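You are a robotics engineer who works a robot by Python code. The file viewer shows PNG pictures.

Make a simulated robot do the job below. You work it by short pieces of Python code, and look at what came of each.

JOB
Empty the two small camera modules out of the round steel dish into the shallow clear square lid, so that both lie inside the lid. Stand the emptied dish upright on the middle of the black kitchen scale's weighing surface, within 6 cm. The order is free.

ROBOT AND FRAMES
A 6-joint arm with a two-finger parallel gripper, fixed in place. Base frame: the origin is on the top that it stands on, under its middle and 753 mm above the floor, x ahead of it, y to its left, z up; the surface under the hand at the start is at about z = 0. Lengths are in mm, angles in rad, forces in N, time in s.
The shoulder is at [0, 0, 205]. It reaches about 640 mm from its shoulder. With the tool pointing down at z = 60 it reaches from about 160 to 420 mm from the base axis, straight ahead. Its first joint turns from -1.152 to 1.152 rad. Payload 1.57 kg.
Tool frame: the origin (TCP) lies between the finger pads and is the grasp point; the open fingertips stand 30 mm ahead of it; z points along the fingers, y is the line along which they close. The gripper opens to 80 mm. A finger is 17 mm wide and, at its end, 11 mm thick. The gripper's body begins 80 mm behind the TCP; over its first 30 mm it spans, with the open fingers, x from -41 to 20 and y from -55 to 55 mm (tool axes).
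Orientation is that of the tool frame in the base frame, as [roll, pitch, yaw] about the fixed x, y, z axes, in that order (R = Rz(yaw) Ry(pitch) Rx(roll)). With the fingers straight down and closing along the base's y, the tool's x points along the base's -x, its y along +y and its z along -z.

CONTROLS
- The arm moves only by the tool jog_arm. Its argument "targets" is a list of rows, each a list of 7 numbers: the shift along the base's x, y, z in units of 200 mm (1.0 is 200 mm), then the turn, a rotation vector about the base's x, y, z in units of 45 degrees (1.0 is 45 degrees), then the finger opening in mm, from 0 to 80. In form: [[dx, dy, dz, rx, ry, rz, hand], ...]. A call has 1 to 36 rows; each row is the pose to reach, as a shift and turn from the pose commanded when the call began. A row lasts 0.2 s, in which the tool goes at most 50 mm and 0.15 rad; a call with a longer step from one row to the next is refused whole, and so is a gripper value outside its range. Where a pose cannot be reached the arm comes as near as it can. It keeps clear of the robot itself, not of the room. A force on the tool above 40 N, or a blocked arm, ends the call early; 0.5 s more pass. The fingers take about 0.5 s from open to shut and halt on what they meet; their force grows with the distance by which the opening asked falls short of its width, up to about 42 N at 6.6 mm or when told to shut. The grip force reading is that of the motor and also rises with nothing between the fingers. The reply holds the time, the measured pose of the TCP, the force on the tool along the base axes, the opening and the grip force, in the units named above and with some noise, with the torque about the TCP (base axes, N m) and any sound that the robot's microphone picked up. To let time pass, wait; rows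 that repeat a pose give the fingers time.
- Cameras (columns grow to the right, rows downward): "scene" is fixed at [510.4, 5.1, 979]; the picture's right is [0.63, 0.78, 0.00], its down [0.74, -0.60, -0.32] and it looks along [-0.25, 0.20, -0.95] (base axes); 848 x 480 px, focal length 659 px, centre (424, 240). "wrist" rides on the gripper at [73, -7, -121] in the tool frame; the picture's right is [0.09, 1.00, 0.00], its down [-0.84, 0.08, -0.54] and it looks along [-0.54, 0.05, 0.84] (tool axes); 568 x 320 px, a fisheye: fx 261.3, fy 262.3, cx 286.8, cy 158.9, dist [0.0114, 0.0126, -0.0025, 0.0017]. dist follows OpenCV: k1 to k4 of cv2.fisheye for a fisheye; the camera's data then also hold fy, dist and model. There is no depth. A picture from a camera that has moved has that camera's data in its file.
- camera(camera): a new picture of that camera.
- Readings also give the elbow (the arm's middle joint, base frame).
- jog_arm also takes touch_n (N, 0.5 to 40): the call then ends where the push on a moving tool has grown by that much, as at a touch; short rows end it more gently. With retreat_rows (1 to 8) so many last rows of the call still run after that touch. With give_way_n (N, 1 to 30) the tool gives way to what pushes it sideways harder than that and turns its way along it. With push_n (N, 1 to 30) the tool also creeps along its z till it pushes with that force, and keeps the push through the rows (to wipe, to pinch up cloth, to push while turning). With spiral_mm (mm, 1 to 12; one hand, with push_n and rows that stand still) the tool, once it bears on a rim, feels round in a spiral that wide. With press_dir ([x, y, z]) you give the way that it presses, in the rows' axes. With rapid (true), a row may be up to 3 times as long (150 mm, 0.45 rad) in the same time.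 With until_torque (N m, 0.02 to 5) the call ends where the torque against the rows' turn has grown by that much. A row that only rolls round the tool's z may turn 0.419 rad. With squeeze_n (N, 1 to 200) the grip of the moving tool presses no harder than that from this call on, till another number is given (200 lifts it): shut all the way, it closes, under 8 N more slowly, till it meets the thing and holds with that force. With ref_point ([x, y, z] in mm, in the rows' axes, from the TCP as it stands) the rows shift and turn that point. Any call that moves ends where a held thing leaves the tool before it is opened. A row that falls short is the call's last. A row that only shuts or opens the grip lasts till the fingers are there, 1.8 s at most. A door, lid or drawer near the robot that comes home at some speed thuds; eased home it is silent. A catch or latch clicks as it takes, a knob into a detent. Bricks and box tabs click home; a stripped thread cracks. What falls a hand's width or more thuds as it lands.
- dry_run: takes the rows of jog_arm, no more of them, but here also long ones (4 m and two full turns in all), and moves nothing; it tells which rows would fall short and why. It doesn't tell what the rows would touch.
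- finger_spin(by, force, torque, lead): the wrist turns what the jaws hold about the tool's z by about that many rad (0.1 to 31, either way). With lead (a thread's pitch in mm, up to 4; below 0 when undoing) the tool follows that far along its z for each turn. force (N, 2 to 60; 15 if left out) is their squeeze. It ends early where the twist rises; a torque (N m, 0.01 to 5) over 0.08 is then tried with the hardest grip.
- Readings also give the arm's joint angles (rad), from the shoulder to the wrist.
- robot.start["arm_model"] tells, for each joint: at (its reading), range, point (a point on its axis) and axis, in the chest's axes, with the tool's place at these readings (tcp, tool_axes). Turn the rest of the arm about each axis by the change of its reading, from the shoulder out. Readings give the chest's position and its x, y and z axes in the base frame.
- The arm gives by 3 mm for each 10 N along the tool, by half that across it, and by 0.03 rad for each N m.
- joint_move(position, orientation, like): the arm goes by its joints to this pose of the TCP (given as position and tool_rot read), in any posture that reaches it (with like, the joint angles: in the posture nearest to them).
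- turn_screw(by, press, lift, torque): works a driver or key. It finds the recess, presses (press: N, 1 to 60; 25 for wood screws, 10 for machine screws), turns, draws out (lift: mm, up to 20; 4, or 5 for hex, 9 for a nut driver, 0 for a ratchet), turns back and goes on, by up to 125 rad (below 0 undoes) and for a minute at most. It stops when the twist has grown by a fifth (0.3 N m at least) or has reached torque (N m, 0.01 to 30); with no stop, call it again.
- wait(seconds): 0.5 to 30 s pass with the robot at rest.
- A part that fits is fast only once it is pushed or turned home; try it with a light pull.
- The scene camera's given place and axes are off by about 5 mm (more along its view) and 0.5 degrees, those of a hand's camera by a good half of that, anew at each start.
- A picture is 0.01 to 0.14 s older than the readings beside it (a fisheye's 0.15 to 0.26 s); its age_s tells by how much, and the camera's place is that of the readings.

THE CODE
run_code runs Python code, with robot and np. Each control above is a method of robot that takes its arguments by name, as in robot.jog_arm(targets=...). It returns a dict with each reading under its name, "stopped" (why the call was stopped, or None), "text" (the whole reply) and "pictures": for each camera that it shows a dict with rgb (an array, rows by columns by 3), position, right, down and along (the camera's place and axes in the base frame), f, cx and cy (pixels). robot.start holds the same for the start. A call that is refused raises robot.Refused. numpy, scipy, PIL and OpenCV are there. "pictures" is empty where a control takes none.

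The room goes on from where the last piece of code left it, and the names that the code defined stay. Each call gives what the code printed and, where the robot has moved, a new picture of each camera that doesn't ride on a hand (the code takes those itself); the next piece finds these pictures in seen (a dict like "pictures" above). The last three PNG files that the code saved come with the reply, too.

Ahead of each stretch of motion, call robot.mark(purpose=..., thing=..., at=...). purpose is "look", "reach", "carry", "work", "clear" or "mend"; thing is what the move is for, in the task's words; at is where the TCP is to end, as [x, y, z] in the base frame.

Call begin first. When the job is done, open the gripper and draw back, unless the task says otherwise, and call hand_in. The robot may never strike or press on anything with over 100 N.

Request:
begin()

```text
The code runs in /workdir/runs/start0.
clock: 0.0
position: [264.6, 92.3, 231.8]
tool_rot: [3.141, 0.002, -3.138]
wrist_force: [-0.3, 0.4, -0.2]
ft_torque: [-0.01, -0.02, 0.02]
finger_gap: 79.9
gripper_force: 0.1
joint angles: [-0.482, 0.276, 0.0, 1.267, 0.002, 1.597, 0.48]
elbow: [74.2, 38.0, 416.0]
chest position: [-1.0, -0.0, 205.3]
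chest axes: [[1.0, 0.0, 0.0], [0.0, 1.0, 0.0], [0.0, 0.0, 1.0]]
at 0 s; pictures: scene
```

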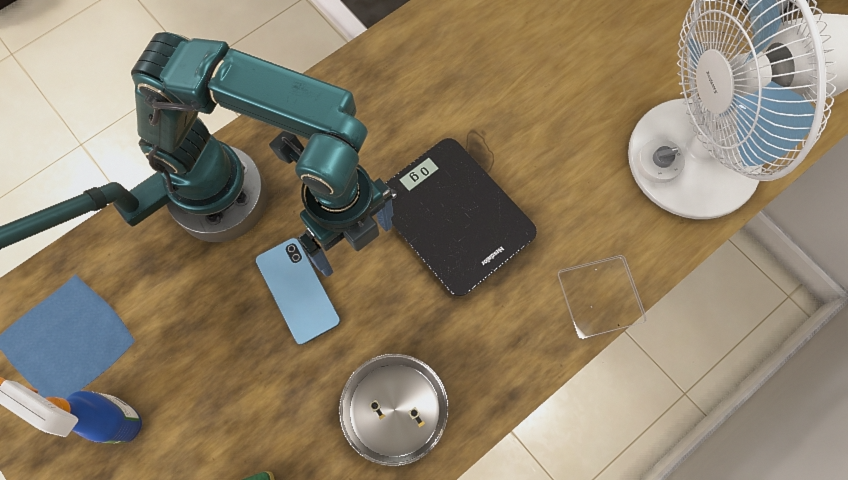

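```python
from PIL import Image
import cv2
print({k:v for k,v in robot.start.items() if k not in ('pictures',)})
s=robot.camera(camera='scene')
sp=s['pictures']['scene']
print({k:v for k,v in sp.items() if k!='rgb'})
w=robot.camera(camera='wrist')
wp=w['pictures']['wrist']
print({k:v for k,v in wp.items() if k!='rgb'})
Image.fromarray(wp['rgb']).resize((1136,640),Image.LANCZOS).save('w.png')
im=Image.fromarray(sp['rgb'])
im.crop((320,335,470,480)).resize((900,870),Image.LANCZOS).save('dish.png')
im.crop((530,230,680,360)).resize((900,780),Image.LANCZOS).save('lid.png')
```

```text
{'stopped': None, 'text': 'clock: 0.0\nposition: [264.6, 92.3, 231.8]\ntool_rot: [3.141, 0.002, -3.138]\nwrist_force: [-0.3, 0.4, -0.2]\nft_torque: [-0.01, -0.02, 0.02]\nfinger_gap: 79.9\ngripper_force: 0.1\njoint angles: [-0.482, 0.276, 0.0, 1.267, 0.002, 1.597, 0.48]\nelbow: [74.2, 38.0, 416.0]\nchest position: [-1.0, -0.0, 205.3]\nchest axes: [[1.0, 0.0, 0.0], [0.0, 1.0, 0.0], [0.0, 0.0, 1.0]]', 'clock': 0.0, 'position': [264.6, 92.3, 231.8], 'tool_rot': [3.141, 0.002, -3.138], 'wrist_force': [-0.3, 0.4, -0.2], 'ft_torque': [-0.01, -0.02, 0.02], 'finger_gap': 79.9, 'gripper_force': 0.1, 'joint angles': [-0.482, 0.276, 0.0, 1.267, 0.002, 1.597, 0.48], 'elbow': [74.2, 38.0, 416.0], 'chest position': [-1.0, -0.0, 205.3], 'chest axes': [[1.0, 0.0, 0.0], [0.0, 1.0, 0.0], [0.0, 0.0, 1.0]], 'arm_model': {'at': [-0.48171, 0.27611, 0.0, 1.26659, 0.00157, 1.59663, 0.47962], 'range': [[-1.11701, 1.11701], [-1.46608, 2.05949], [0.0, 0.0], [0.03491, 2.56563], [-2.86234, 2.86234], [-2.00713, 2.00713], [-3.00197, 3.00197]], 'point': [[0.0, 0.0, -105.0], [0.0, 0.0, 0.0], [16.4, 8.6, 65.5], [74.8, 39.1, 211.8], [129.0, 67.4, 237.0], [264.1, 92.5, 240.6], [264.2, 92.6, 181.6]], 'axis': [[0.0, 0.0, -1.0], [-0.4633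, 0.8862, 0.0], [0.0, 0.0, 0.0], [-0.4633, 0.8862, 0.0], [0.8859, 0.4631, 0.028], [-0.4633, 0.8862, 0.0015], [0.0012, 0.0024, -1.0]], 'slides': [False, False, False, False, False, False, False], 'tcp': [264.4, 93.0, 26.6], 'tool_axes': [[-1.0, -0.0021, -0.0012], [-0.0021, 1.0, 0.0024], [0.0012, 0.0024, -1.0]]}}
{'position': array([510.4,   5.1, 979. ]), 'right': array([0.6289, 0.7775, 0.    ]), 'down': array([ 0.7377, -0.5966, -0.3159]), 'along': array([-0.2456,  0.1987, -0.9488]), 'f': 659.4, 'cx': 424.0, 'cy': 240.0, 'age_s': 0.084}
{'position': array([190.7,  85.1, 353.6]), 'right': array([-0.0942,  0.9956,  0.0012]), 'down': array([0.8358, 0.0785, 0.5435]), 'along': array([ 0.5409,  0.0522, -0.8394]), 'f': 261.3, 'cx': 286.8, 'cy': 158.9, 'fy': 262.3, 'dist': array([ 0.0114,  0.0126, -0.0025,  0.0017]), 'model': 'fisheye', 'age_s': 0.213}
at 0 s; pictures: w.png, dish.png, lid.png
```

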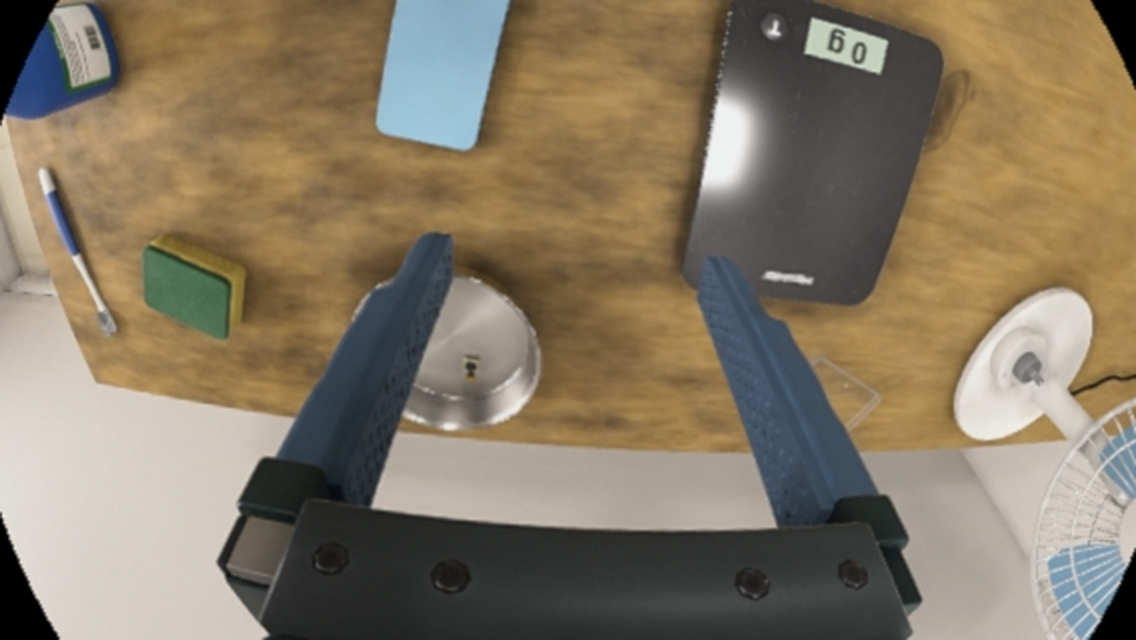

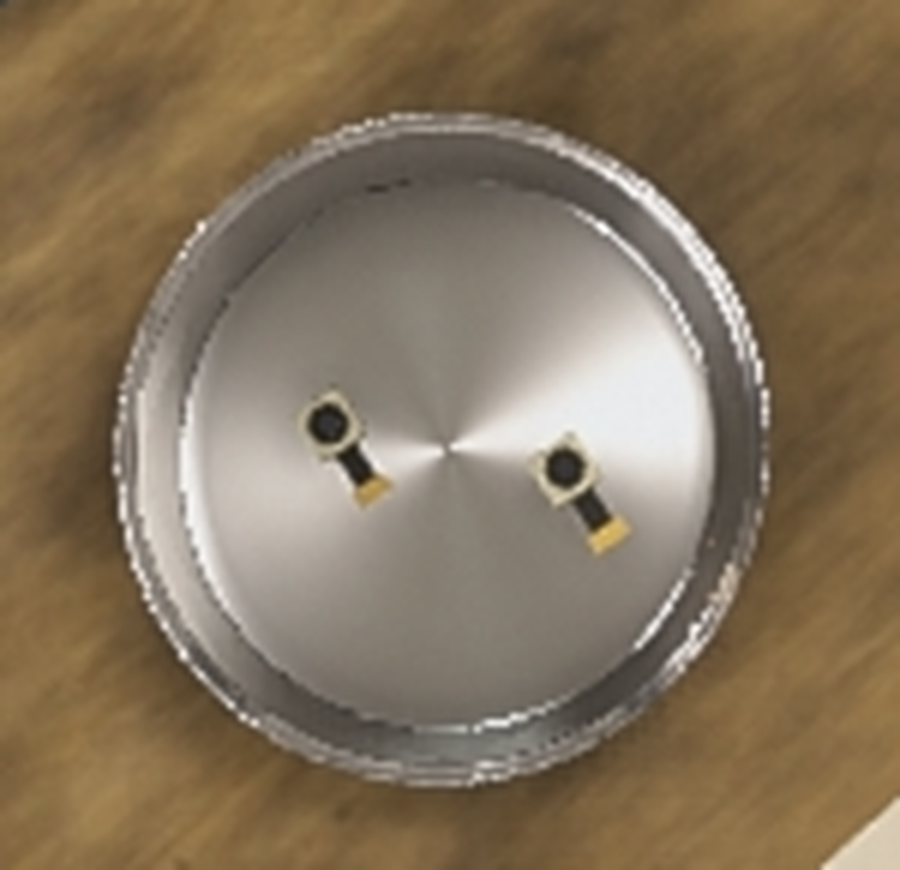

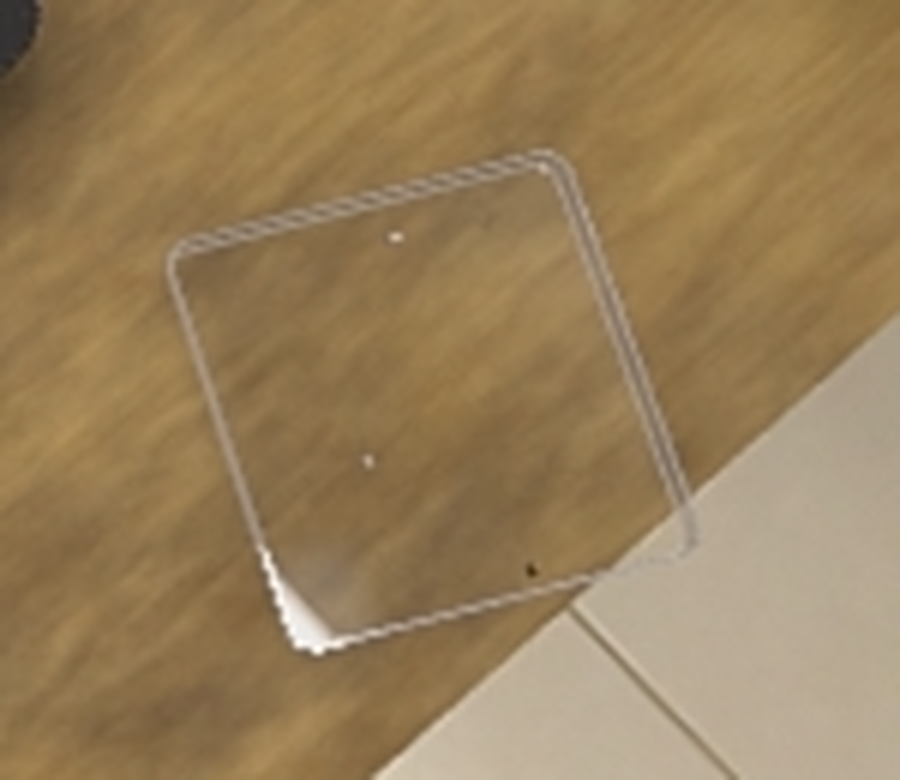

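```python
def ray(p,u,v):
    if p.get('model')=='fisheye':
        K=np.array([[p['f'],0,p['cx']],[0,p['fy'],p['cy']],[0,0,1]])
        x,y=cv2.fisheye.undistortPoints(np.array([[[u,v]]],float),K,np.array(p['dist'],float))[0,0]
    else:
        x=(u-p['cx'])/p['f'];y=(v-p['cy'])/p['f']
    d=x*np.array(p['right'])+y*np.array(p['down'])+np.array(p['along'])
    return np.array(p['position'],float),d/np.linalg.norm(d)
def onz(p,u,v,z=0):
    o,d=ray(p,u,v); return o+d*(z-o[2])/d[2]
def proj(p,X):
    X=np.atleast_2d(X)-np.array(p['position'])
    c=np.stack([X@p['right'],X@p['down'],X@p['along']],1)
    if p.get('model')=='fisheye':
        r=np.hypot(c[:,0],c[:,1]);th=np.arctan2(r,c[:,2]);k=p['dist']
        td=th*(1+k[0]*th**2+k[1]*th**4+k[2]*th**6+k[3]*th**8)
        return np.stack([p['cx']+p['f']*td*c[:,0]/r,p['cy']+p['fy']*td*c[:,1]/r],1)
    return np.stack([p['cx']+p['f']*c[:,0]/c[:,2],p['cy']+p['f']*c[:,1]/c[:,2]],1)
def tri(rs):
    A=np.zeros((3,3));b=np.zeros(3)
    for o,d in rs:
        M=np.eye(3)-np.outer(d,d);A+=M;b+=M@o
    X=np.linalg.solve(A,b)
    return X,[round(float(np.linalg.norm(np.cross(X-o,d))),1) for o,d in rs]
np.set_printoptions(precision=1,suppress=True)
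for n,(u,v) in dict(m1=(330,425),m1t=(372,490),m2=(565,468),m2t=(607,535),cen=(448,449)).items():
    print(n,onz(sp,320+u/6,335+v/6,4))
for n,(u,v) in dict(a=(168,250),b=(560,145),c=(700,550),d=(300,655)).items():
    print('lid',n,onz(sp,530+u/6,230+v/6,8))
for z in (20,30,40,50):
  print(z,[onz(sp,320+u/6,335+v/6,z) for u,v in [(115,450),(770,450),(445,113),(445,785)]])
for u,v in [(449,135),(540,233),(458,299),(378,195)]:
    print('scale',onz(sp,u,v,20))
print(tri([ray(sp,320+565/6,335+468/6),ray(wp,471/2,364/2)]))
Image.fromarray(wp['rgb']).crop((160,120,290,230)).resize((1040,880),Image.LANCZOS).save('w.png')
Image.fromarray(wp['rgb']).crop((370,150,470,240)).resize((1000,900),Image.LANCZOS).save('w2.png')
im.crop((250,110,560,330)).resize((1240,880),Image.LANCZOS).save('sc.png')
```

```text
m1 [409.1  -3.5   4. ]
m1t [427.4  -5.    4. ]
m2 [452.3  34.    4. ]
m2t [470.7  32.1   4. ]
cen [431.3  15.    4. ]
lid a [427.4 335.5   8. ]
lid b [470.1 432.8   8. ]
lid c [567.5 385.8   8. ]
lid d [524.2 290.6   8. ]
20 [array([383.5, -46.2,  20. ]), array([480.4,  73.6,  20. ]), array([370.2,  63. ,  20. ]), array([491. , -31.9,  20. ])]
30 [array([384.8, -45.7,  30. ]), array([480.7,  72.9,  30. ]), array([371.6,  62.4,  30. ]), array([491.2, -31.5,  30. ])]
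40 [array([386.2, -45.2,  40. ]), array([481. ,  72.2,  40. ]), array([373.1,  61.8,  40. ]), array([491.4, -31.1,  40. ])]
50 [array([387.5, -44.6,  50. ]), array([481.4,  71.5,  50. ]), array([374.6,  61.1,  50. ]), array([491.6, -30.8,  50. ])]
scale [148.3 350.   20. ]
scale [365.6 351.8  20. ]
scale [366.  187.1  20. ]
scale [158.9 196.6  20. ]
(array([453.1,  30.5,  27.3]), [2.9, 2.9])
at 0 s; pictures: w.png, w2.png, sc.png
```

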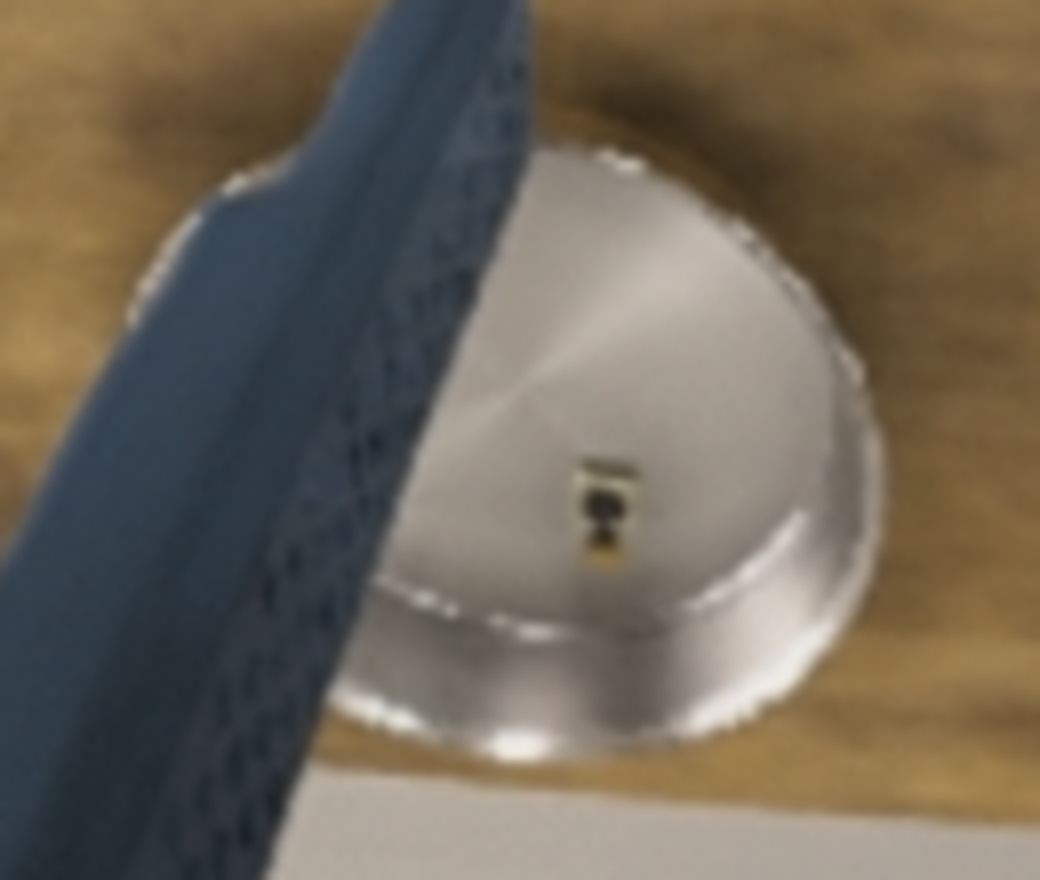

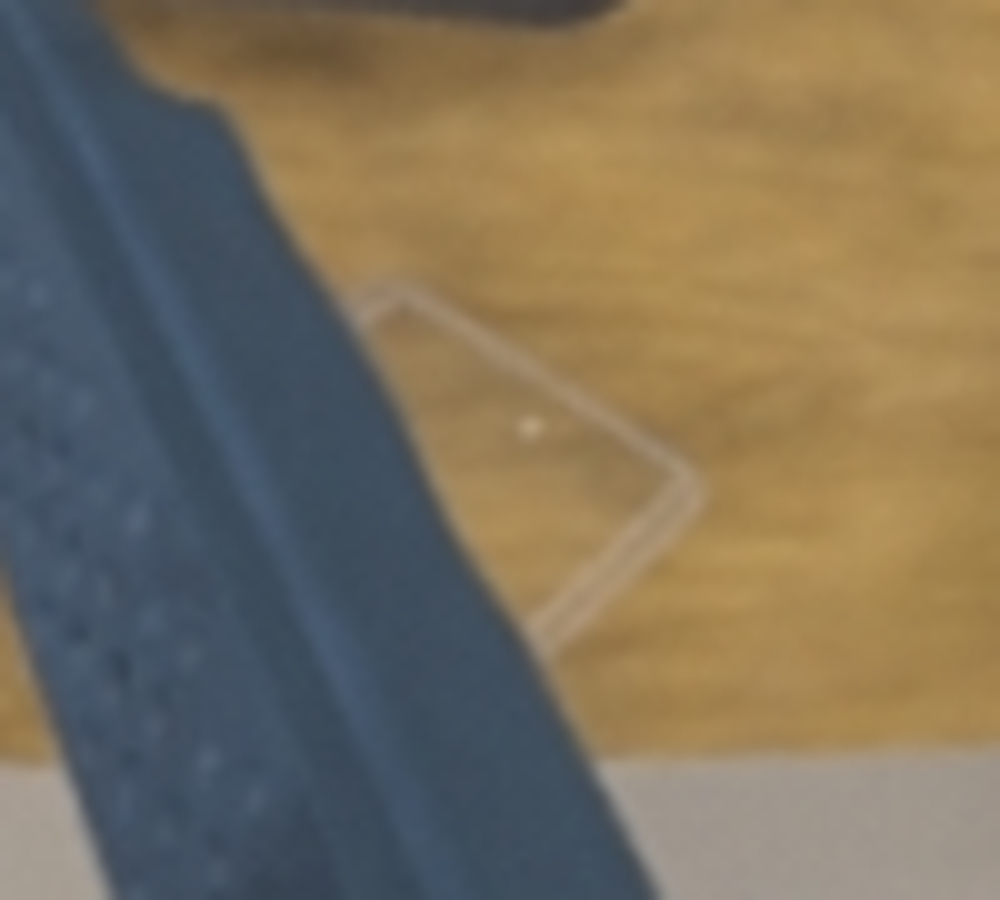

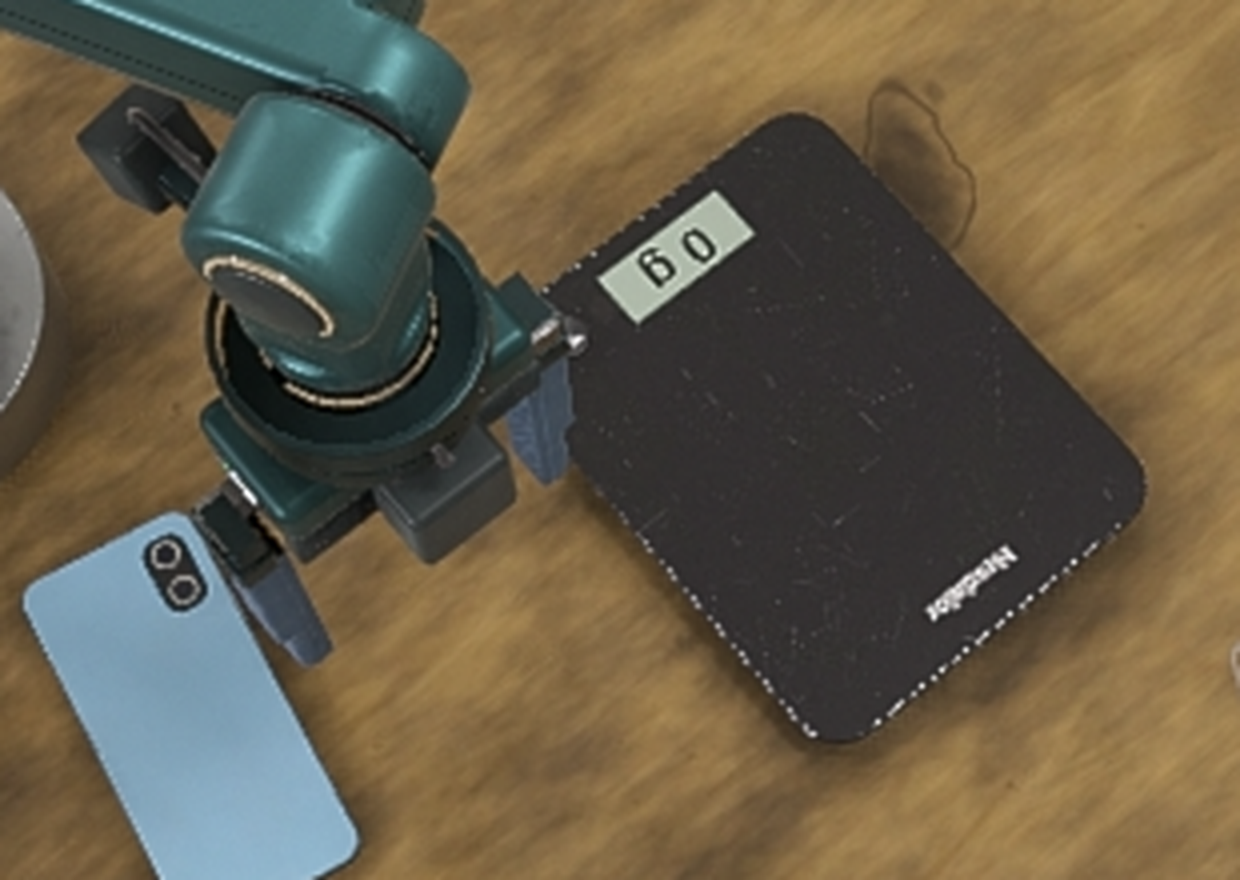

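```python
def avgpic(cam,n=6):
    ps=[robot.camera(camera=cam)['pictures'][cam] for _ in range(n)]
    p=dict(ps[-1]); p['rgb']=np.mean([q['rgb'].astype(float) for q in ps],0).round().astype(np.uint8)
    for k in('position','right','down','along'): p[k]=np.mean([np.array(q[k],float) for q in ps],0)
    return p
def rect(p,x0,x1,y0,y1,z=0,s=1.0):
    # rows = x increasing downward, cols = y increasing to right
    xs=np.arange(x0,x1,1/s);ys=np.arange(y0,y1,1/s)
    X,Y=np.meshgrid(xs,ys,indexing='ij')
    uv=proj(p,np.stack([X.ravel(),Y.ravel(),np.full(X.size,z)],1)).astype(np.float32)
    if p.get('model')!='fisheye': uv-=0.5
    return cv2.remap(p['rgb'],uv[:,0].reshape(X.shape),uv[:,1].reshape(X.shape),cv2.INTER_CUBIC)
sp0=avgpic('scene');wp0=avgpic('wrist')
A=rect(sp0,100,620,-250,600,0,1.4);B=rect(wp0,100,620,-250,600,0,1.4)
Image.fromarray(A).save('a.png');Image.fromarray(B).save('b.png')
A=rect(sp0,100,620,-250,600,0,1);B=rect(wp0,100,620,-250,600,0,1)
def hp(I):
    g=cv2.cvtColor(I,cv2.COLOR_RGB2GRAY).astype(np.float32)
    return cv2.GaussianBlur(g,(0,0),1.5)-cv2.GaussianBlur(g,(0,0),10)
a=hp(A);b=hp(B)
for x,y in [(230,-110),(300,-110),(320,0),(320,130),(400,140),(470,160),(480,220),(230,420),(300,430),(380,440),(440,490),(340,-130)]:
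    i=x-100;j=y+250;h=28;m=22
    r=cv2.matchTemplate(a[i-h-m:i+h+m,j-h-m:j+h+m],b[i-h:i+h,j-h:j+h],cv2.TM_CCOEFF_NORMED)
    k=np.unravel_index(r.argmax(),r.shape);print((x,y),'scene-wrist',k[0]-m,k[1]-m,round(float(r.max()),2))
```

```text
(230, -110) scene-wrist -3 6 0.98
(300, -110) scene-wrist -3 7 0.98
(320, 0) scene-wrist -6 7 0.88
(320, 130) scene-wrist -6 6 0.99
(400, 140) scene-wrist -6 7 0.98
(470, 160) scene-wrist -7 7 0.96
(480, 220) scene-wrist -7 6 0.83
(230, 420) scene-wrist -8 6 0.98
(300, 430) scene-wrist -8 6 0.98
(380, 440) scene-wrist -8 7 0.98
(440, 490) scene-wrist -9 7 0.97
(340, -130) scene-wrist -4 8 0.99
at 0 s; pictures: a.png, b.png
```

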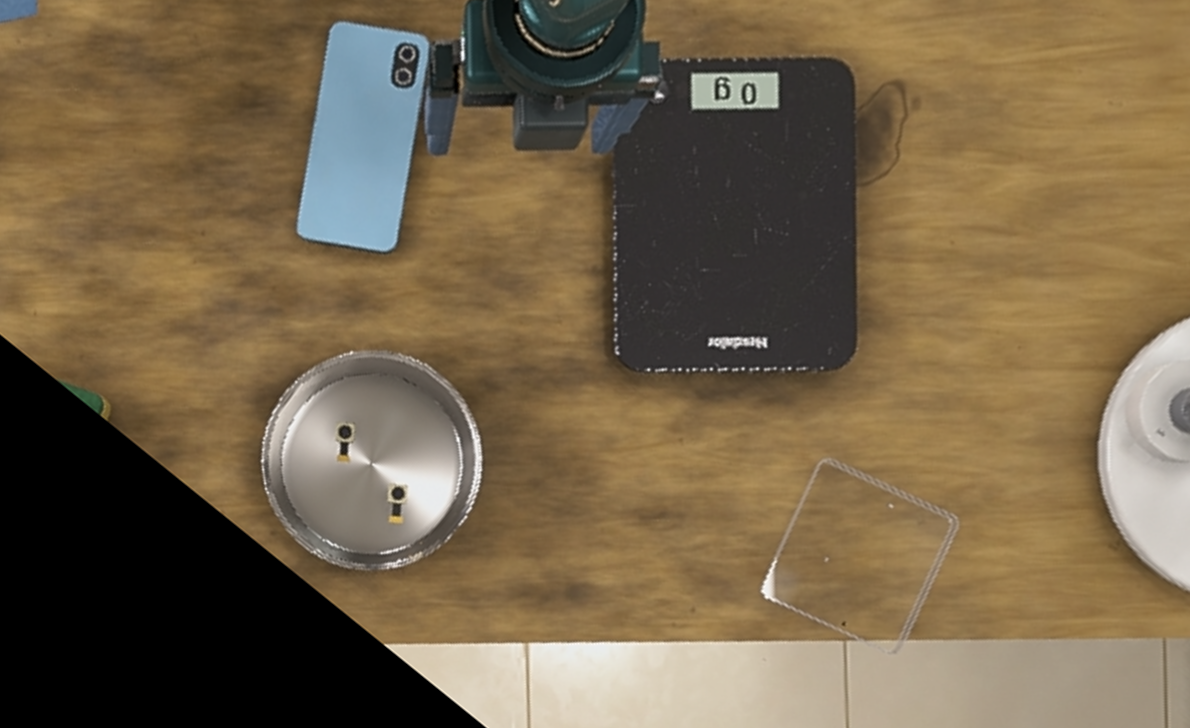

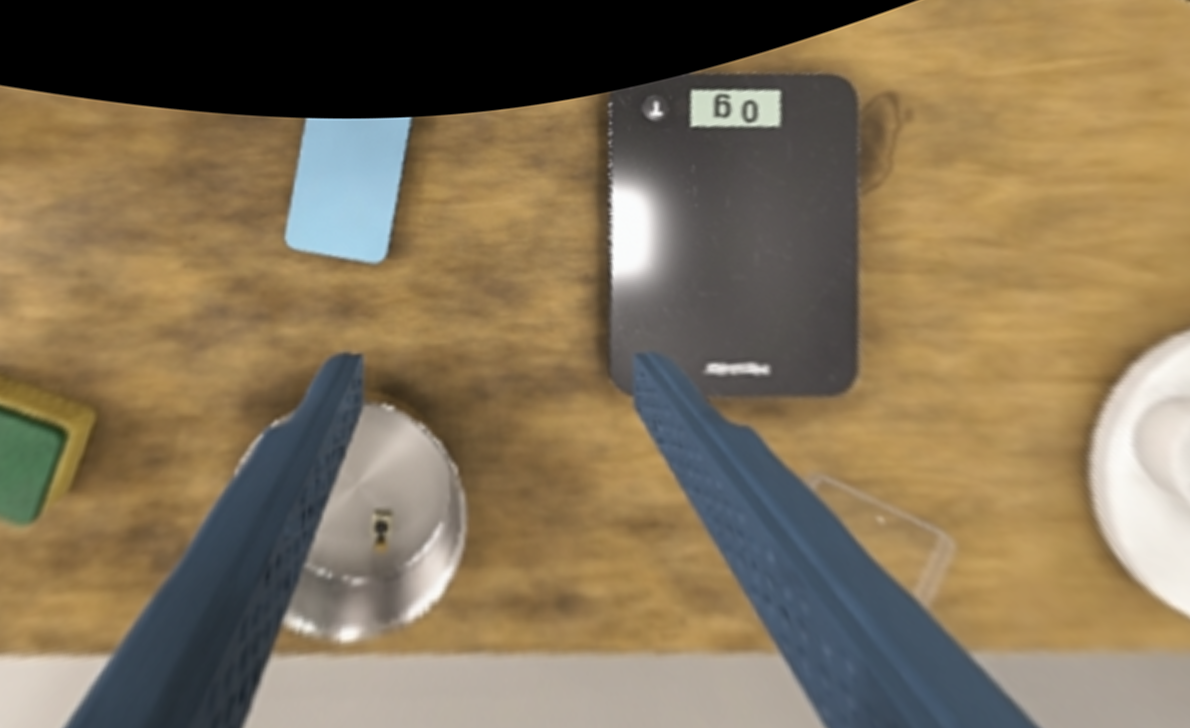

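```python
from scipy.optimize import least_squares
from scipy.spatial.transform import Rotation as Rot, Slerp
def match(a,b,i,j,h=24,m=16):
    r=cv2.matchTemplate(a[i-h-m:i+h+m,j-h-m:j+h+m],b[i-h:i+h,j-h:j+h],cv2.TM_CCOEFF_NORMED)
    k=np.unravel_index(r.argmax(),r.shape)
    if min(k)==0 or max(k)==2*m: return None
    def sub(l,c,r_): return 0.5*(l-r_)/(l-2*c+r_)
    return k[0]-m+sub(r[k[0]-1,k[1]],r[k],r[k[0]+1,k[1]]),k[1]-m+sub(r[k[0],k[1]-1],r[k],r[k[0],k[1]+1]),r.max()
P=[];U=[]
for x in range(200,540,30):
  for y in range(-200,540,30):
    mm=match(a,b,x-100,y+250)
    if mm and mm[2]>0.95 and abs(mm[0]+6)<4 and abs(mm[1]-7)<3:
        P.append([x,y,0]);U.append(proj(sp0,[x+mm[0],y+mm[1],0])[0])
P=np.array(P,float);U=np.array(U);print(len(P))
def adj(p,q):
    R=Rot.from_rotvec(q[3:]).as_matrix();n=dict(p);n['position']=np.array(p['position'])+q[:3]
    for k in('right','down','along'): n[k]=R@np.array(p[k])
    return n
sol=least_squares(lambda q:np.r_[(proj(adj(sp0,q),P)-U).ravel()/0.6,q[:3]/5,q[3:]/0.009],np.zeros(6),loss='soft_l1')
sq=sol.x;print(sq[:3],np.degrees(sq[3:]),np.abs(proj(adj(sp0,sq),P)-U).mean())
S=adj(sp0,sq)
def sd(u,v):return ray(S,320+u/6,335+v/6)
def wd(u,v):return ray(wp0,160+u/8-.5,120+v/8-.5)
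print('lens',tri([sd(565,468),wd(603,505)]))
print('tail',tri([sd(607,535),wd(603,560)]))
print('cen',tri([sd(448,449),wd(525,385)]))
rimS=[(115,450),(770,450),(445,113),(445,785),(203,226),(690,660),(245,717),(660,195)]
rimW=[(620,160),(740,225),(855,365),(885,480),(820,650),(720,725),(520,760),(380,725),(235,180),(140,295)]
def f(q):
    r=[]
    for o,d in [sd(*p) for p in rimS]+[wd(*p) for p in rimW]:
        X=o+d*(q[2]-o[2])/d[2]; r.append(np.hypot(*(X[:2]-q[:2]))-q[3])
    return r
so=least_squares(f,[435,10,35,75]);print('rim',so.x,so.fun)
rimS=[(186,450),(712,420),(380,187),(470,728),(600,220),(660,620)]
rimW=[(420,600),(530,632),(700,600),(790,520)]
so=least_squares(f,[435,10,35,75]);print('floor',so.x,so.fun)
print('lid a',tri([ray(S,530+175/6,230+250/6),ray(wp0,370+40-.5,150+28.8-.5)]))
print('lid b',tri([ray(S,530+555/6,230+155/6),ray(wp0,370+70.5-.5,150+48.5-.5)]))
print('lid speck',tri([ray(S,530+395/6,230+237/6),ray(wp0,370+53-.5,150+42.7-.5)]))
def rr(p,u,v): 
    X=np.array([100+v/1.4,-250+u/1.4,0]);q=proj(p,X)[0];return q
print('scale logo',tri([ray(S,*rr(sp0,737,343)),ray(wp0,*rr(wp0,737,369))]))
print('scale disp',tri([ray(S,*rr(sp0,778,109)),ray(wp0,*rr(wp0,781,127))]))
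Image.fromarray(wp0['rgb']).crop((160,120,290,230)).resize((1040,880),Image.LANCZOS).save('w.png')
Image.fromarray(rect(S,350,530,-80,100,10,5)).save('a.png')
```

```text
103
[1.9 4.9 6.7] [-0.7 -0.2 -0.3] 0.26637102811024443
lens (array([458.9,  26. ,  21.1]), [0.5, 0.5])
tail (array([476.9,  24.5,  17. ]), [0.1, 0.1])
cen (array([437.4,   8. ,  11.3]), [0.2, 0.2])
rim [437.1   7.8  42.4  75.5] [-0.1  0.7 -0.1 -0.  -0.6 -0.3 -0.7  0.2 -0.1  0.5  0.1  0.  -1.1 -0.5
  0.8  0.4  0.5  0.2]
floor [437.4   8.   14.5  63.4] [-0.9 -0.1  0.5  0.3  1.2  0.5  0.   0.9 -0.8 -1.6]
lid a (array([435.9, 331.5,   5.2]), [0.1, 0.1])
lid b (array([479.4, 424.1,   5.7]), [0.1, 0.1])
lid speck (array([469.3, 377.9,   1.6]), [0.6, 0.6])
scale logo (array([354.8, 266.1,  18.1]), [0.5, 0.5])
scale disp (array([191.1, 295.1,  19.5]), [0.6, 0.6])
at 0 s; pictures: w.png, a.png
```

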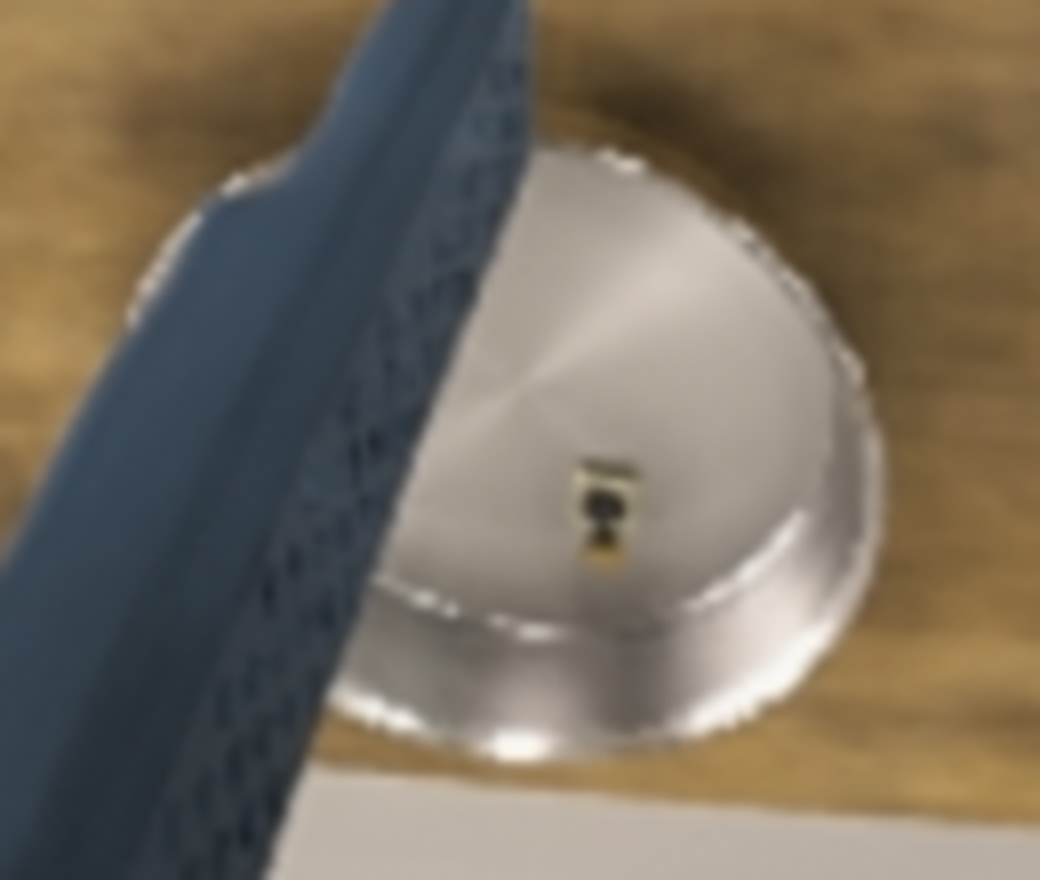

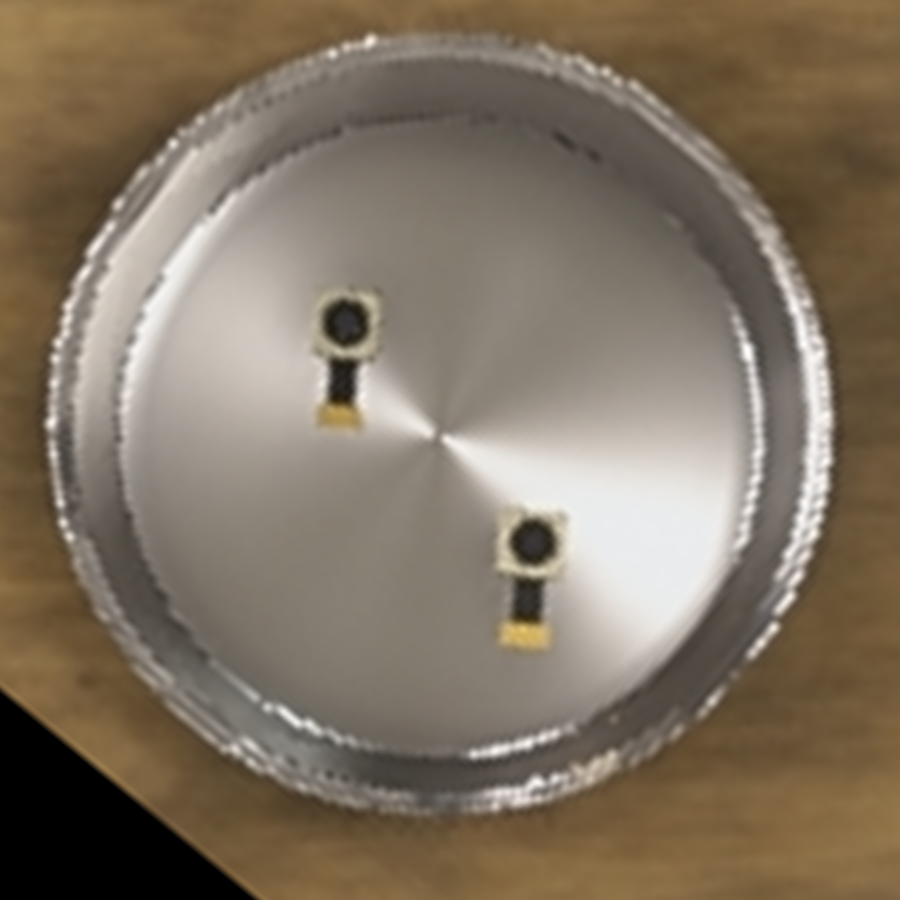

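```python
np.set_printoptions(precision=2,suppress=True)
am=robot.start['arm_model'];CH=np.array([0,0,205.])
def fk(q):
    R=np.eye(3);t=np.zeros(3)
    for i in range(7):
        ax=np.array(am['axis'][i])
        if not ax.any(): continue
        Ri=Rot.from_rotvec(ax/np.linalg.norm(ax)*(q[i]-am['at'][i])).as_matrix();p=np.array(am['point'][i])
        t=t+R@(p-Ri@p);R=R@Ri
    return R@np.array(am['tcp'])+t+CH,R@np.array(am['tool_axes']).T
lo=np.array([r[0] for r in am['range']]);hi=np.array([r[1] for r in am['range']]);hi[2]=1e-6;lo[2]=-1e-6
def ik(p,R,q0=None):
    q0=np.array(am['at'] if q0 is None else q0)
    def f(q):
        a,b=fk(q);return np.r_[a-p,200*Rot.from_matrix(b@R.T).as_rotvec()]
    s=least_squares(f,np.clip(q0,lo+1e-9,hi-1e-9),bounds=(lo,hi));return s.x,np.linalg.norm(s.fun)
R0=np.diag([-1.,1,-1])
def ori(az,tilt,roll=0):
    return Rot.from_euler('z',az,degrees=True).as_matrix()@Rot.from_euler('y',-tilt,degrees=True).as_matrix()@Rot.from_euler('z',roll,degrees=True).as_matrix()@R0
LC=np.array([8.5,0,30.])  # lower corner of fingertips in the tool frame
lid=[onz(S,530+u/6,230+v/6,7) for u,v in [(163,248),(563,143),(703,553),(300,660)]]
print(np.array(lid),np.mean(lid,0))
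e1=(lid[1]-lid[0]);e2=(lid[3]-lid[0]);print(np.linalg.norm(e1),np.linalg.norm(e2));e1/=np.linalg.norm(e1);e2/=np.linalg.norm(e2)
for u,v in [(30,32),(30,68),(40,35),(52,52)]:
    p=lid[0]+u*e1+v*e2;p[2]=4
    for t in (38,42,45,48,52):
        az=np.degrees(np.arctan2(p[1],p[0]));R=ori(az,t)
        q,e=ik(p-R@LC,R);q2,e2_=ik(p+[0,0,40]-R@LC,R)
        print((u,v),p,round(az),t,q,round(e,1),'up',round(q2[3],2),round(e2_,1))
for p in ([415,-11,14],[459,26,14]):
  for t in (20,30):
    R=ori(-4.5,t);print(ik(np.array(p)-R@LC,R))
```

```text
[[433.79 328.81   7.  ]
 [478.54 427.27   7.  ]
 [576.85 379.06   7.  ]
 [532.69 283.18   7.  ]] [505.47 354.58   7.  ]
108.15553298279295 108.92173445692949
(30, 32) [475.26 342.71   4.  ] 36 38 [-0.72  1.49  0.    0.25 -0.1   0.71  0.15] 13.4 up 0.25 14.2
(30, 32) [475.26 342.71   4.  ] 36 42 [-0.72  1.45  0.    0.37 -0.12  0.59  0.17] 3.8 up 0.34 3.9
(30, 32) [475.26 342.71   4.  ] 36 45 [-0.72  1.37  0.    0.59 -0.17  0.41  0.22] 0.1 up 0.58 0.2
(30, 32) [475.26 342.71   4.  ] 36 48 [-0.72  1.3   0.    0.82 -0.35  0.2   0.41] 0.4 up 0.82 0.0
(30, 32) [475.26 342.71   4.  ] 36 52 [-0.7   1.28 -0.    0.92 -0.43  0.06  0.47] 8.5 up 1.01 4.5
(30, 68) [507.95 327.63   4.  ] 33 38 [-0.67  1.49  0.    0.27 -0.12  0.64  0.17] 28.0 up 0.26 28.3
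(30, 68) [507.95 327.63   4.  ] 33 42 [-0.67  1.52  0.    0.26 -0.13  0.59  0.18] 18.0 up 0.25 17.9
(30, 68) [507.95 327.63   4.  ] 33 45 [-0.67  1.5   0.    0.32 -0.15  0.51  0.2 ] 10.9 up 0.31 10.5
(30, 68) [507.95 327.63   4.  ] 33 48 [-0.67  1.5   0.    0.36 -0.17  0.44  0.22] 4.3 up 0.38 3.6
(30, 68) [507.95 327.63   4.  ] 33 52 [-0.66  1.41  0.    0.66 -0.38  0.19  0.43] 0.3 up 0.69 0.1
(40, 35) [482.12 350.56   4.  ] 36 38 [-0.73  1.49  0.    0.25 -0.11  0.67  0.16] 21.4 up 0.25 21.9
(40, 35) [482.12 350.56   4.  ] 36 42 [-0.73  1.5   0.    0.28 -0.12  0.6   0.17] 11.3 up 0.28 11.5
(40, 35) [482.12 350.56   4.  ] 36 45 [-0.72  1.48  0.    0.36 -0.14  0.52  0.19] 4.4 up 0.37 4.3
(40, 35) [482.12 350.56   4.  ] 36 48 [-0.72  1.41  0.    0.55 -0.21  0.35  0.26] 0.2 up 0.57 0.1
(40, 35) [482.12 350.56   4.  ] 36 52 [-0.71  1.34  0.    0.8  -0.45  0.12  0.5 ] 4.0 up 0.87 1.2
(52, 52) [502.52 354.37   4.  ] 35 38 [-0.71  1.51  0.    0.26 -0.13  0.61  0.18] 36.3 up 0.25 36.4
(52, 52) [502.52 354.37   4.  ] 35 42 [-0.71  1.52  0.    0.26 -0.15  0.56  0.19] 26.5 up 0.25 26.2
(52, 52) [502.52 354.37   4.  ] 35 45 [-0.71  1.53  0.    0.28 -0.16  0.5   0.21] 19.4 up 0.26 18.7
(52, 52) [502.52 354.37   4.  ] 35 48 [-0.71  1.55  0.    0.27 -0.18  0.46  0.22] 12.6 up 0.26 11.4
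(52, 52) [502.52 354.37   4.  ] 35 52 [-0.71  1.53  0.    0.37 -0.24  0.33  0.29] 4.2 up 0.41 2.9
(array([-0.1 ,  0.76,  0.  ,  1.53, -0.13,  0.51,  0.28]), np.float64(2.8199857847992832e-05))
(array([-0.07,  0.66,  0.  ,  1.92, -0.8 ,  0.09,  0.93]), np.float64(5.4239876305617525))
(array([-0.19,  0.97,  0.  ,  1.11, -0.13,  0.73,  0.35]), np.float64(2.5362720124048685e-05))
(array([-0.2 ,  0.82,  0.  ,  1.58, -0.54,  0.27,  0.77]), np.float64(0.04265756109320876))
at 0 s; pictures: none, as the robot has not moved
```

```python
from scipy.interpolate import PchipInterpolator, CubicSpline
def pose(r): return np.array(r['position'],float),Rot.from_euler('xyz',r['tool_rot']).as_matrix()
def still(n=8):
    rs=[robot.camera(camera='wrist') for _ in range(n)]
    return rs
print(w.keys())
cmd=dict(p=pose(robot.start)[0],R=pose(robot.start)[1],g=80.)
def mkrows(ps,Rs,gs):
    return [[*((p-cmd['p'])/200).tolist(),*(Rot.from_matrix(R@cmd['R'].T).as_rotvec()/(np.pi/4)).tolist(),float(g)] for p,R,g in zip(ps,Rs,gs)]
def plan(wps,step=32,astep=0.10,nmin=2):
    """wps: list of (fingertip lower corner, R, gap); smooth path with eased ends"""
    P=np.array([cmd['p']+cmd['R']@LC]+[np.array(x[0],float) for x in wps])
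    RV=np.array([np.zeros(3)]+[Rot.from_matrix(x[1]@cmd['R'].T).as_rotvec() for x in wps])
    G=np.array([cmd['g']]+[x[2] for x in wps],float)
    d=np.maximum(np.maximum(np.linalg.norm(np.diff(P,axis=0),axis=1)/step,np.linalg.norm(np.diff(RV,axis=0),axis=1)/astep),1e-3)
    t=np.r_[0,np.cumsum(d)];n=max(nmin,int(np.ceil(t[-1]))+2)
    v=np.minimum(1,np.minimum(np.arange(1,n+1),np.arange(n,0,-1))/3);s=np.cumsum(v)/v.sum()*t[-1]
    Pi=PchipInterpolator(t,P)(s);Ri=[Rot.from_rotvec(x).as_matrix()@cmd['R'] for x in PchipInterpolator(t,RV)(s)]
    return [p-R@LC for p,R in zip(Pi,Ri)],Ri,np.clip(np.interp(s,t,G),0,80)
def run(pl,**kw):
    global last
    r=robot.jog_arm(targets=mkrows(*pl),**kw);last=r
    if r['stopped']: cmd['p'],cmd['R']=pose(r);cmd['g']=float(pl[2][-1])
    else: cmd.update(p=pl[0][-1],R=pl[1][-1],g=float(pl[2][-1]))
    print(r['text']);p,R=pose(r);print('tip corner',p+R@LC,'cmd',cmd['p']+cmd['R']@LC,'stopped',r['stopped'])
    return r
def dry(pl): print(robot.dry_run(targets=mkrows(*pl))['text'])
Rm1=ori(-4.5,20)
pre=np.array([415,-11,14.])-Rm1[:,2]*50
pl=plan([(pre-Rm1[:,2]*45+[-15,15,0],ori(-4,16),36),(pre,Rm1,32)])
dry(pl)
robot.mark(purpose='reach',thing='first camera module in the steel dish',at=pl[0][-1].tolist())
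r=run(pl)
wp1=avgpic('wrist');T1=pose(r)
Image.fromarray(wp1['rgb']).resize((1136,640),Image.LANCZOS).save('w.png')
Image.fromarray(wp1['rgb']).crop((220,50,360,170)).resize((1120,960),Image.LANCZOS).save('w2.png')
```

```text
dict_keys(['stopped', 'text', 'taken', 'pictures'])
every row is in reach
clock: 2.6
position: [396.3, -8.9, 94.2]
tool_rot: [3.138, 0.346, 3.064]
wrist_force: [-0.1, -0.2, -0.3]
ft_torque: [0.03, 0.04, -0.01]
finger_gap: 31.2
gripper_force: 0.0
joint angles: [-0.112, 0.592, 0.0, 1.574, -0.103, 0.635, 0.262]
elbow: [144.8, 14.8, 380.0]
joints allow a turn about the tool's z of: [2.618, -3.142]
chest position: [-1.0, -0.0, 205.3]
chest axes: [[1.0, 0.0, 0.0], [0.0, 1.0, 0.0], [0.0, 0.0, 1.0]]
tip corner [398.48  -8.96  63.1 ] cmd [397.95  -9.66  60.98] stopped None
at 3 s; pictures: scene, w.png, w2.png
```

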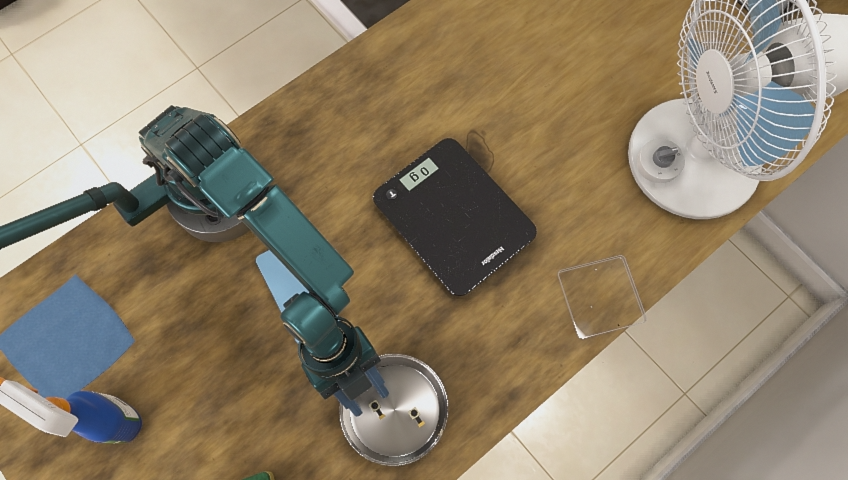

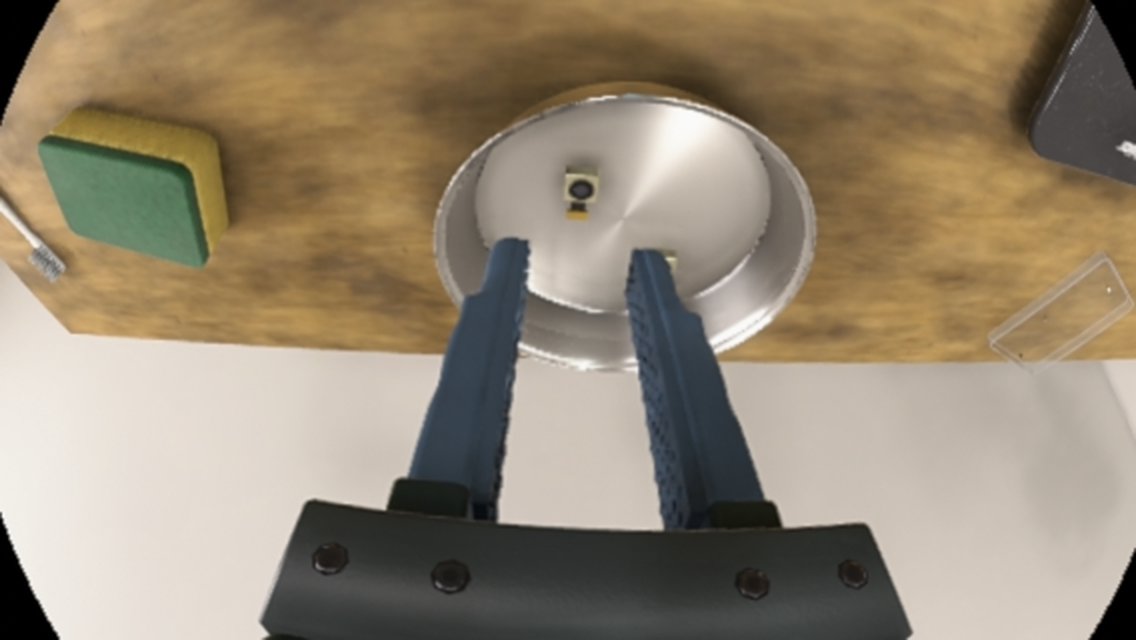

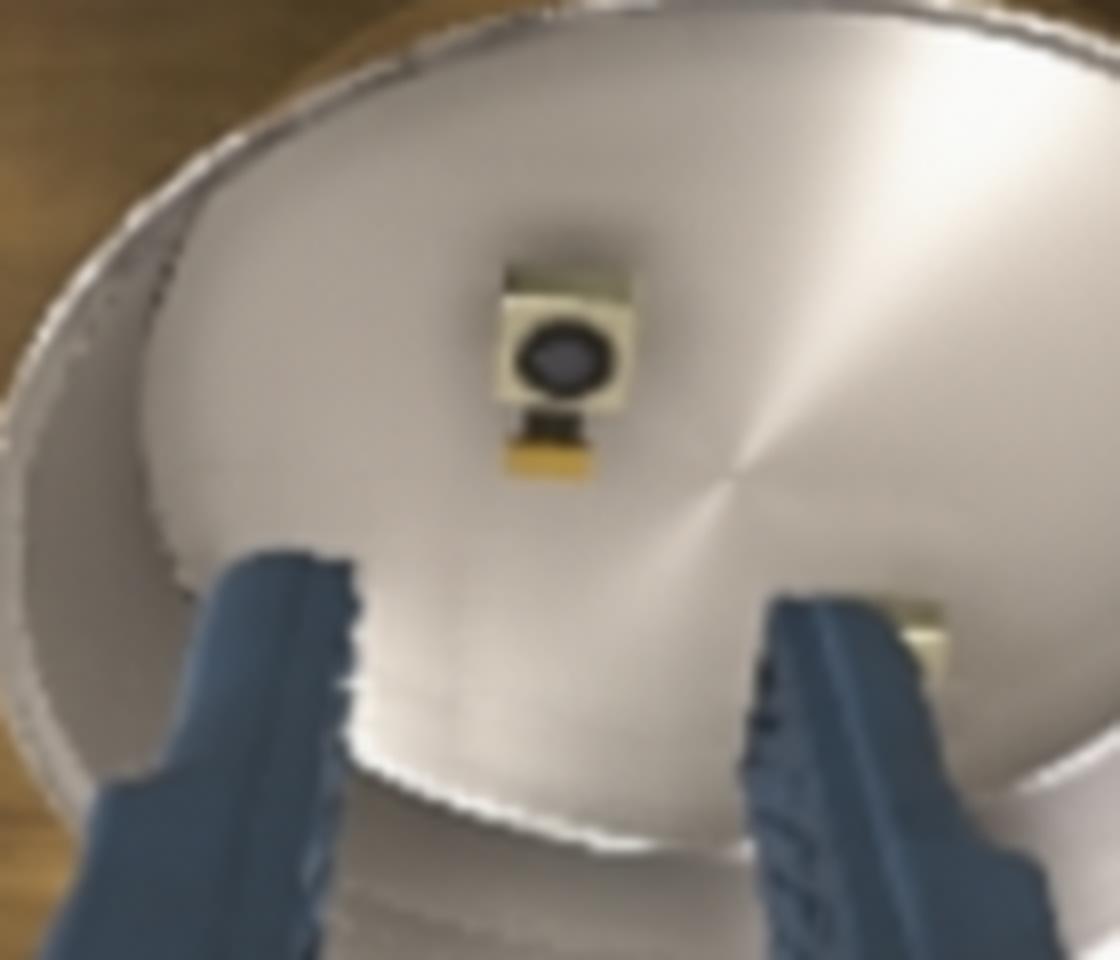

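```python
def w1(u,v): return ray(wp1,220+u/8-.5,50+v/8-.5)
print('lens',tri([sd(330,425),w1(565,358)]))
print('tail',tri([sd(372,490),w1(549,460)]))
print('cen',tri([sd(448,449),w1(735,475)]),tri([sd(448,449),w1(735,475),wd(525,385)]))
for n,(u,v),z in [('tl',(502,294),20),('tr',(635,302),20),('bl',(497,402),20),('br',(625,412),20),('base l',(506,263),13),('base r',(637,272),13)]:
    o,d=w1(u,v);print(n,o+d*(z-o[2])/d[2])
p,R=T1
for sy in(-1,1):
  for sx in (8.5,-8.5):
    print(sy,sx,(proj(wp1,p+R@np.array([sx,sy*15.6,30]))[0]+.5-[220,50])*8)
print(R.T@(wp1['position']-p))
B1=rect(wp1,100,620,-250,600,0,1);A1=rect(S,100,620,-250,600,0,1);a1=hp(A1);b1=hp(B1)
for x,y in [(330,-100),(335,0),(340,100),(400,140),(470,160),(480,220),(420,220)]:
    print((x,y),np.array(match(a1,b1,x-100,y+250,h=20)))
Image.fromarray(wp1['rgb']).crop((210,30,420,200)).resize((1260,1020),Image.LANCZOS).save('w.png')
Image.fromarray(wp1['rgb']).crop((478,110,568,200)).resize((900,900),Image.LANCZOS).save('w2.png')
Image.fromarray(sp0['rgb']).crop((250,110,330,190)).resize((880,880),Image.LANCZOS).save('sc.png')
print((proj(S,wp0['position'])[0]-[250,110])*11,(proj(S,wp0['position']-15*wp0['down'])[0]-[250,110])*11,(proj(S,wp0['position']+15*wp0['right'])[0]-[250,110])*11,(proj(S,wp0['position']-15*wp0['along'])[0]-[250,110])*11)
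```

```text
lens (array([415.96,  -9.58,  20.67]), [0.8, 0.8])
tail (array([433.61, -11.12,  15.87]), [0.9, 0.9])
cen (array([437.34,   8.83,  13.22]), [1.0, 1.0]) (array([437.14,   8.7 ,  12.71]), [0.9, 1.2, 0.7])
tl [408.73 -14.97  20.  ]
tr [409.28  -2.16  20.  ]
bl [422.33 -15.51  20.  ]
br [423.21  -2.6   20.  ]
base l [410.09 -14.85  13.  ]
base r [410.78  -1.86  13.  ]
-1 8.5 [357.12 505.78]
-1 -8.5 [346.8  697.86]
1 8.5 [754.21 539.31]
1 -8.5 [725.53 728.2 ]
[  72.64   -7.26 -120.61]
(330, -100) None
(335, 0) [-14.37   2.6    0.67]
(340, 100) None
(400, 140) [-0.56 -3.45  0.99]
(470, 160) [-1.41 -2.92  0.96]
(480, 220) [-1.7  -3.69  0.98]
(420, 220) [-1.   -3.4   0.98]
[439.61 498.03] [371.12 449.97] [557.25 397.26] [355.65 385.01]
at 3 s; pictures: w.png, w2.png, sc.png
```

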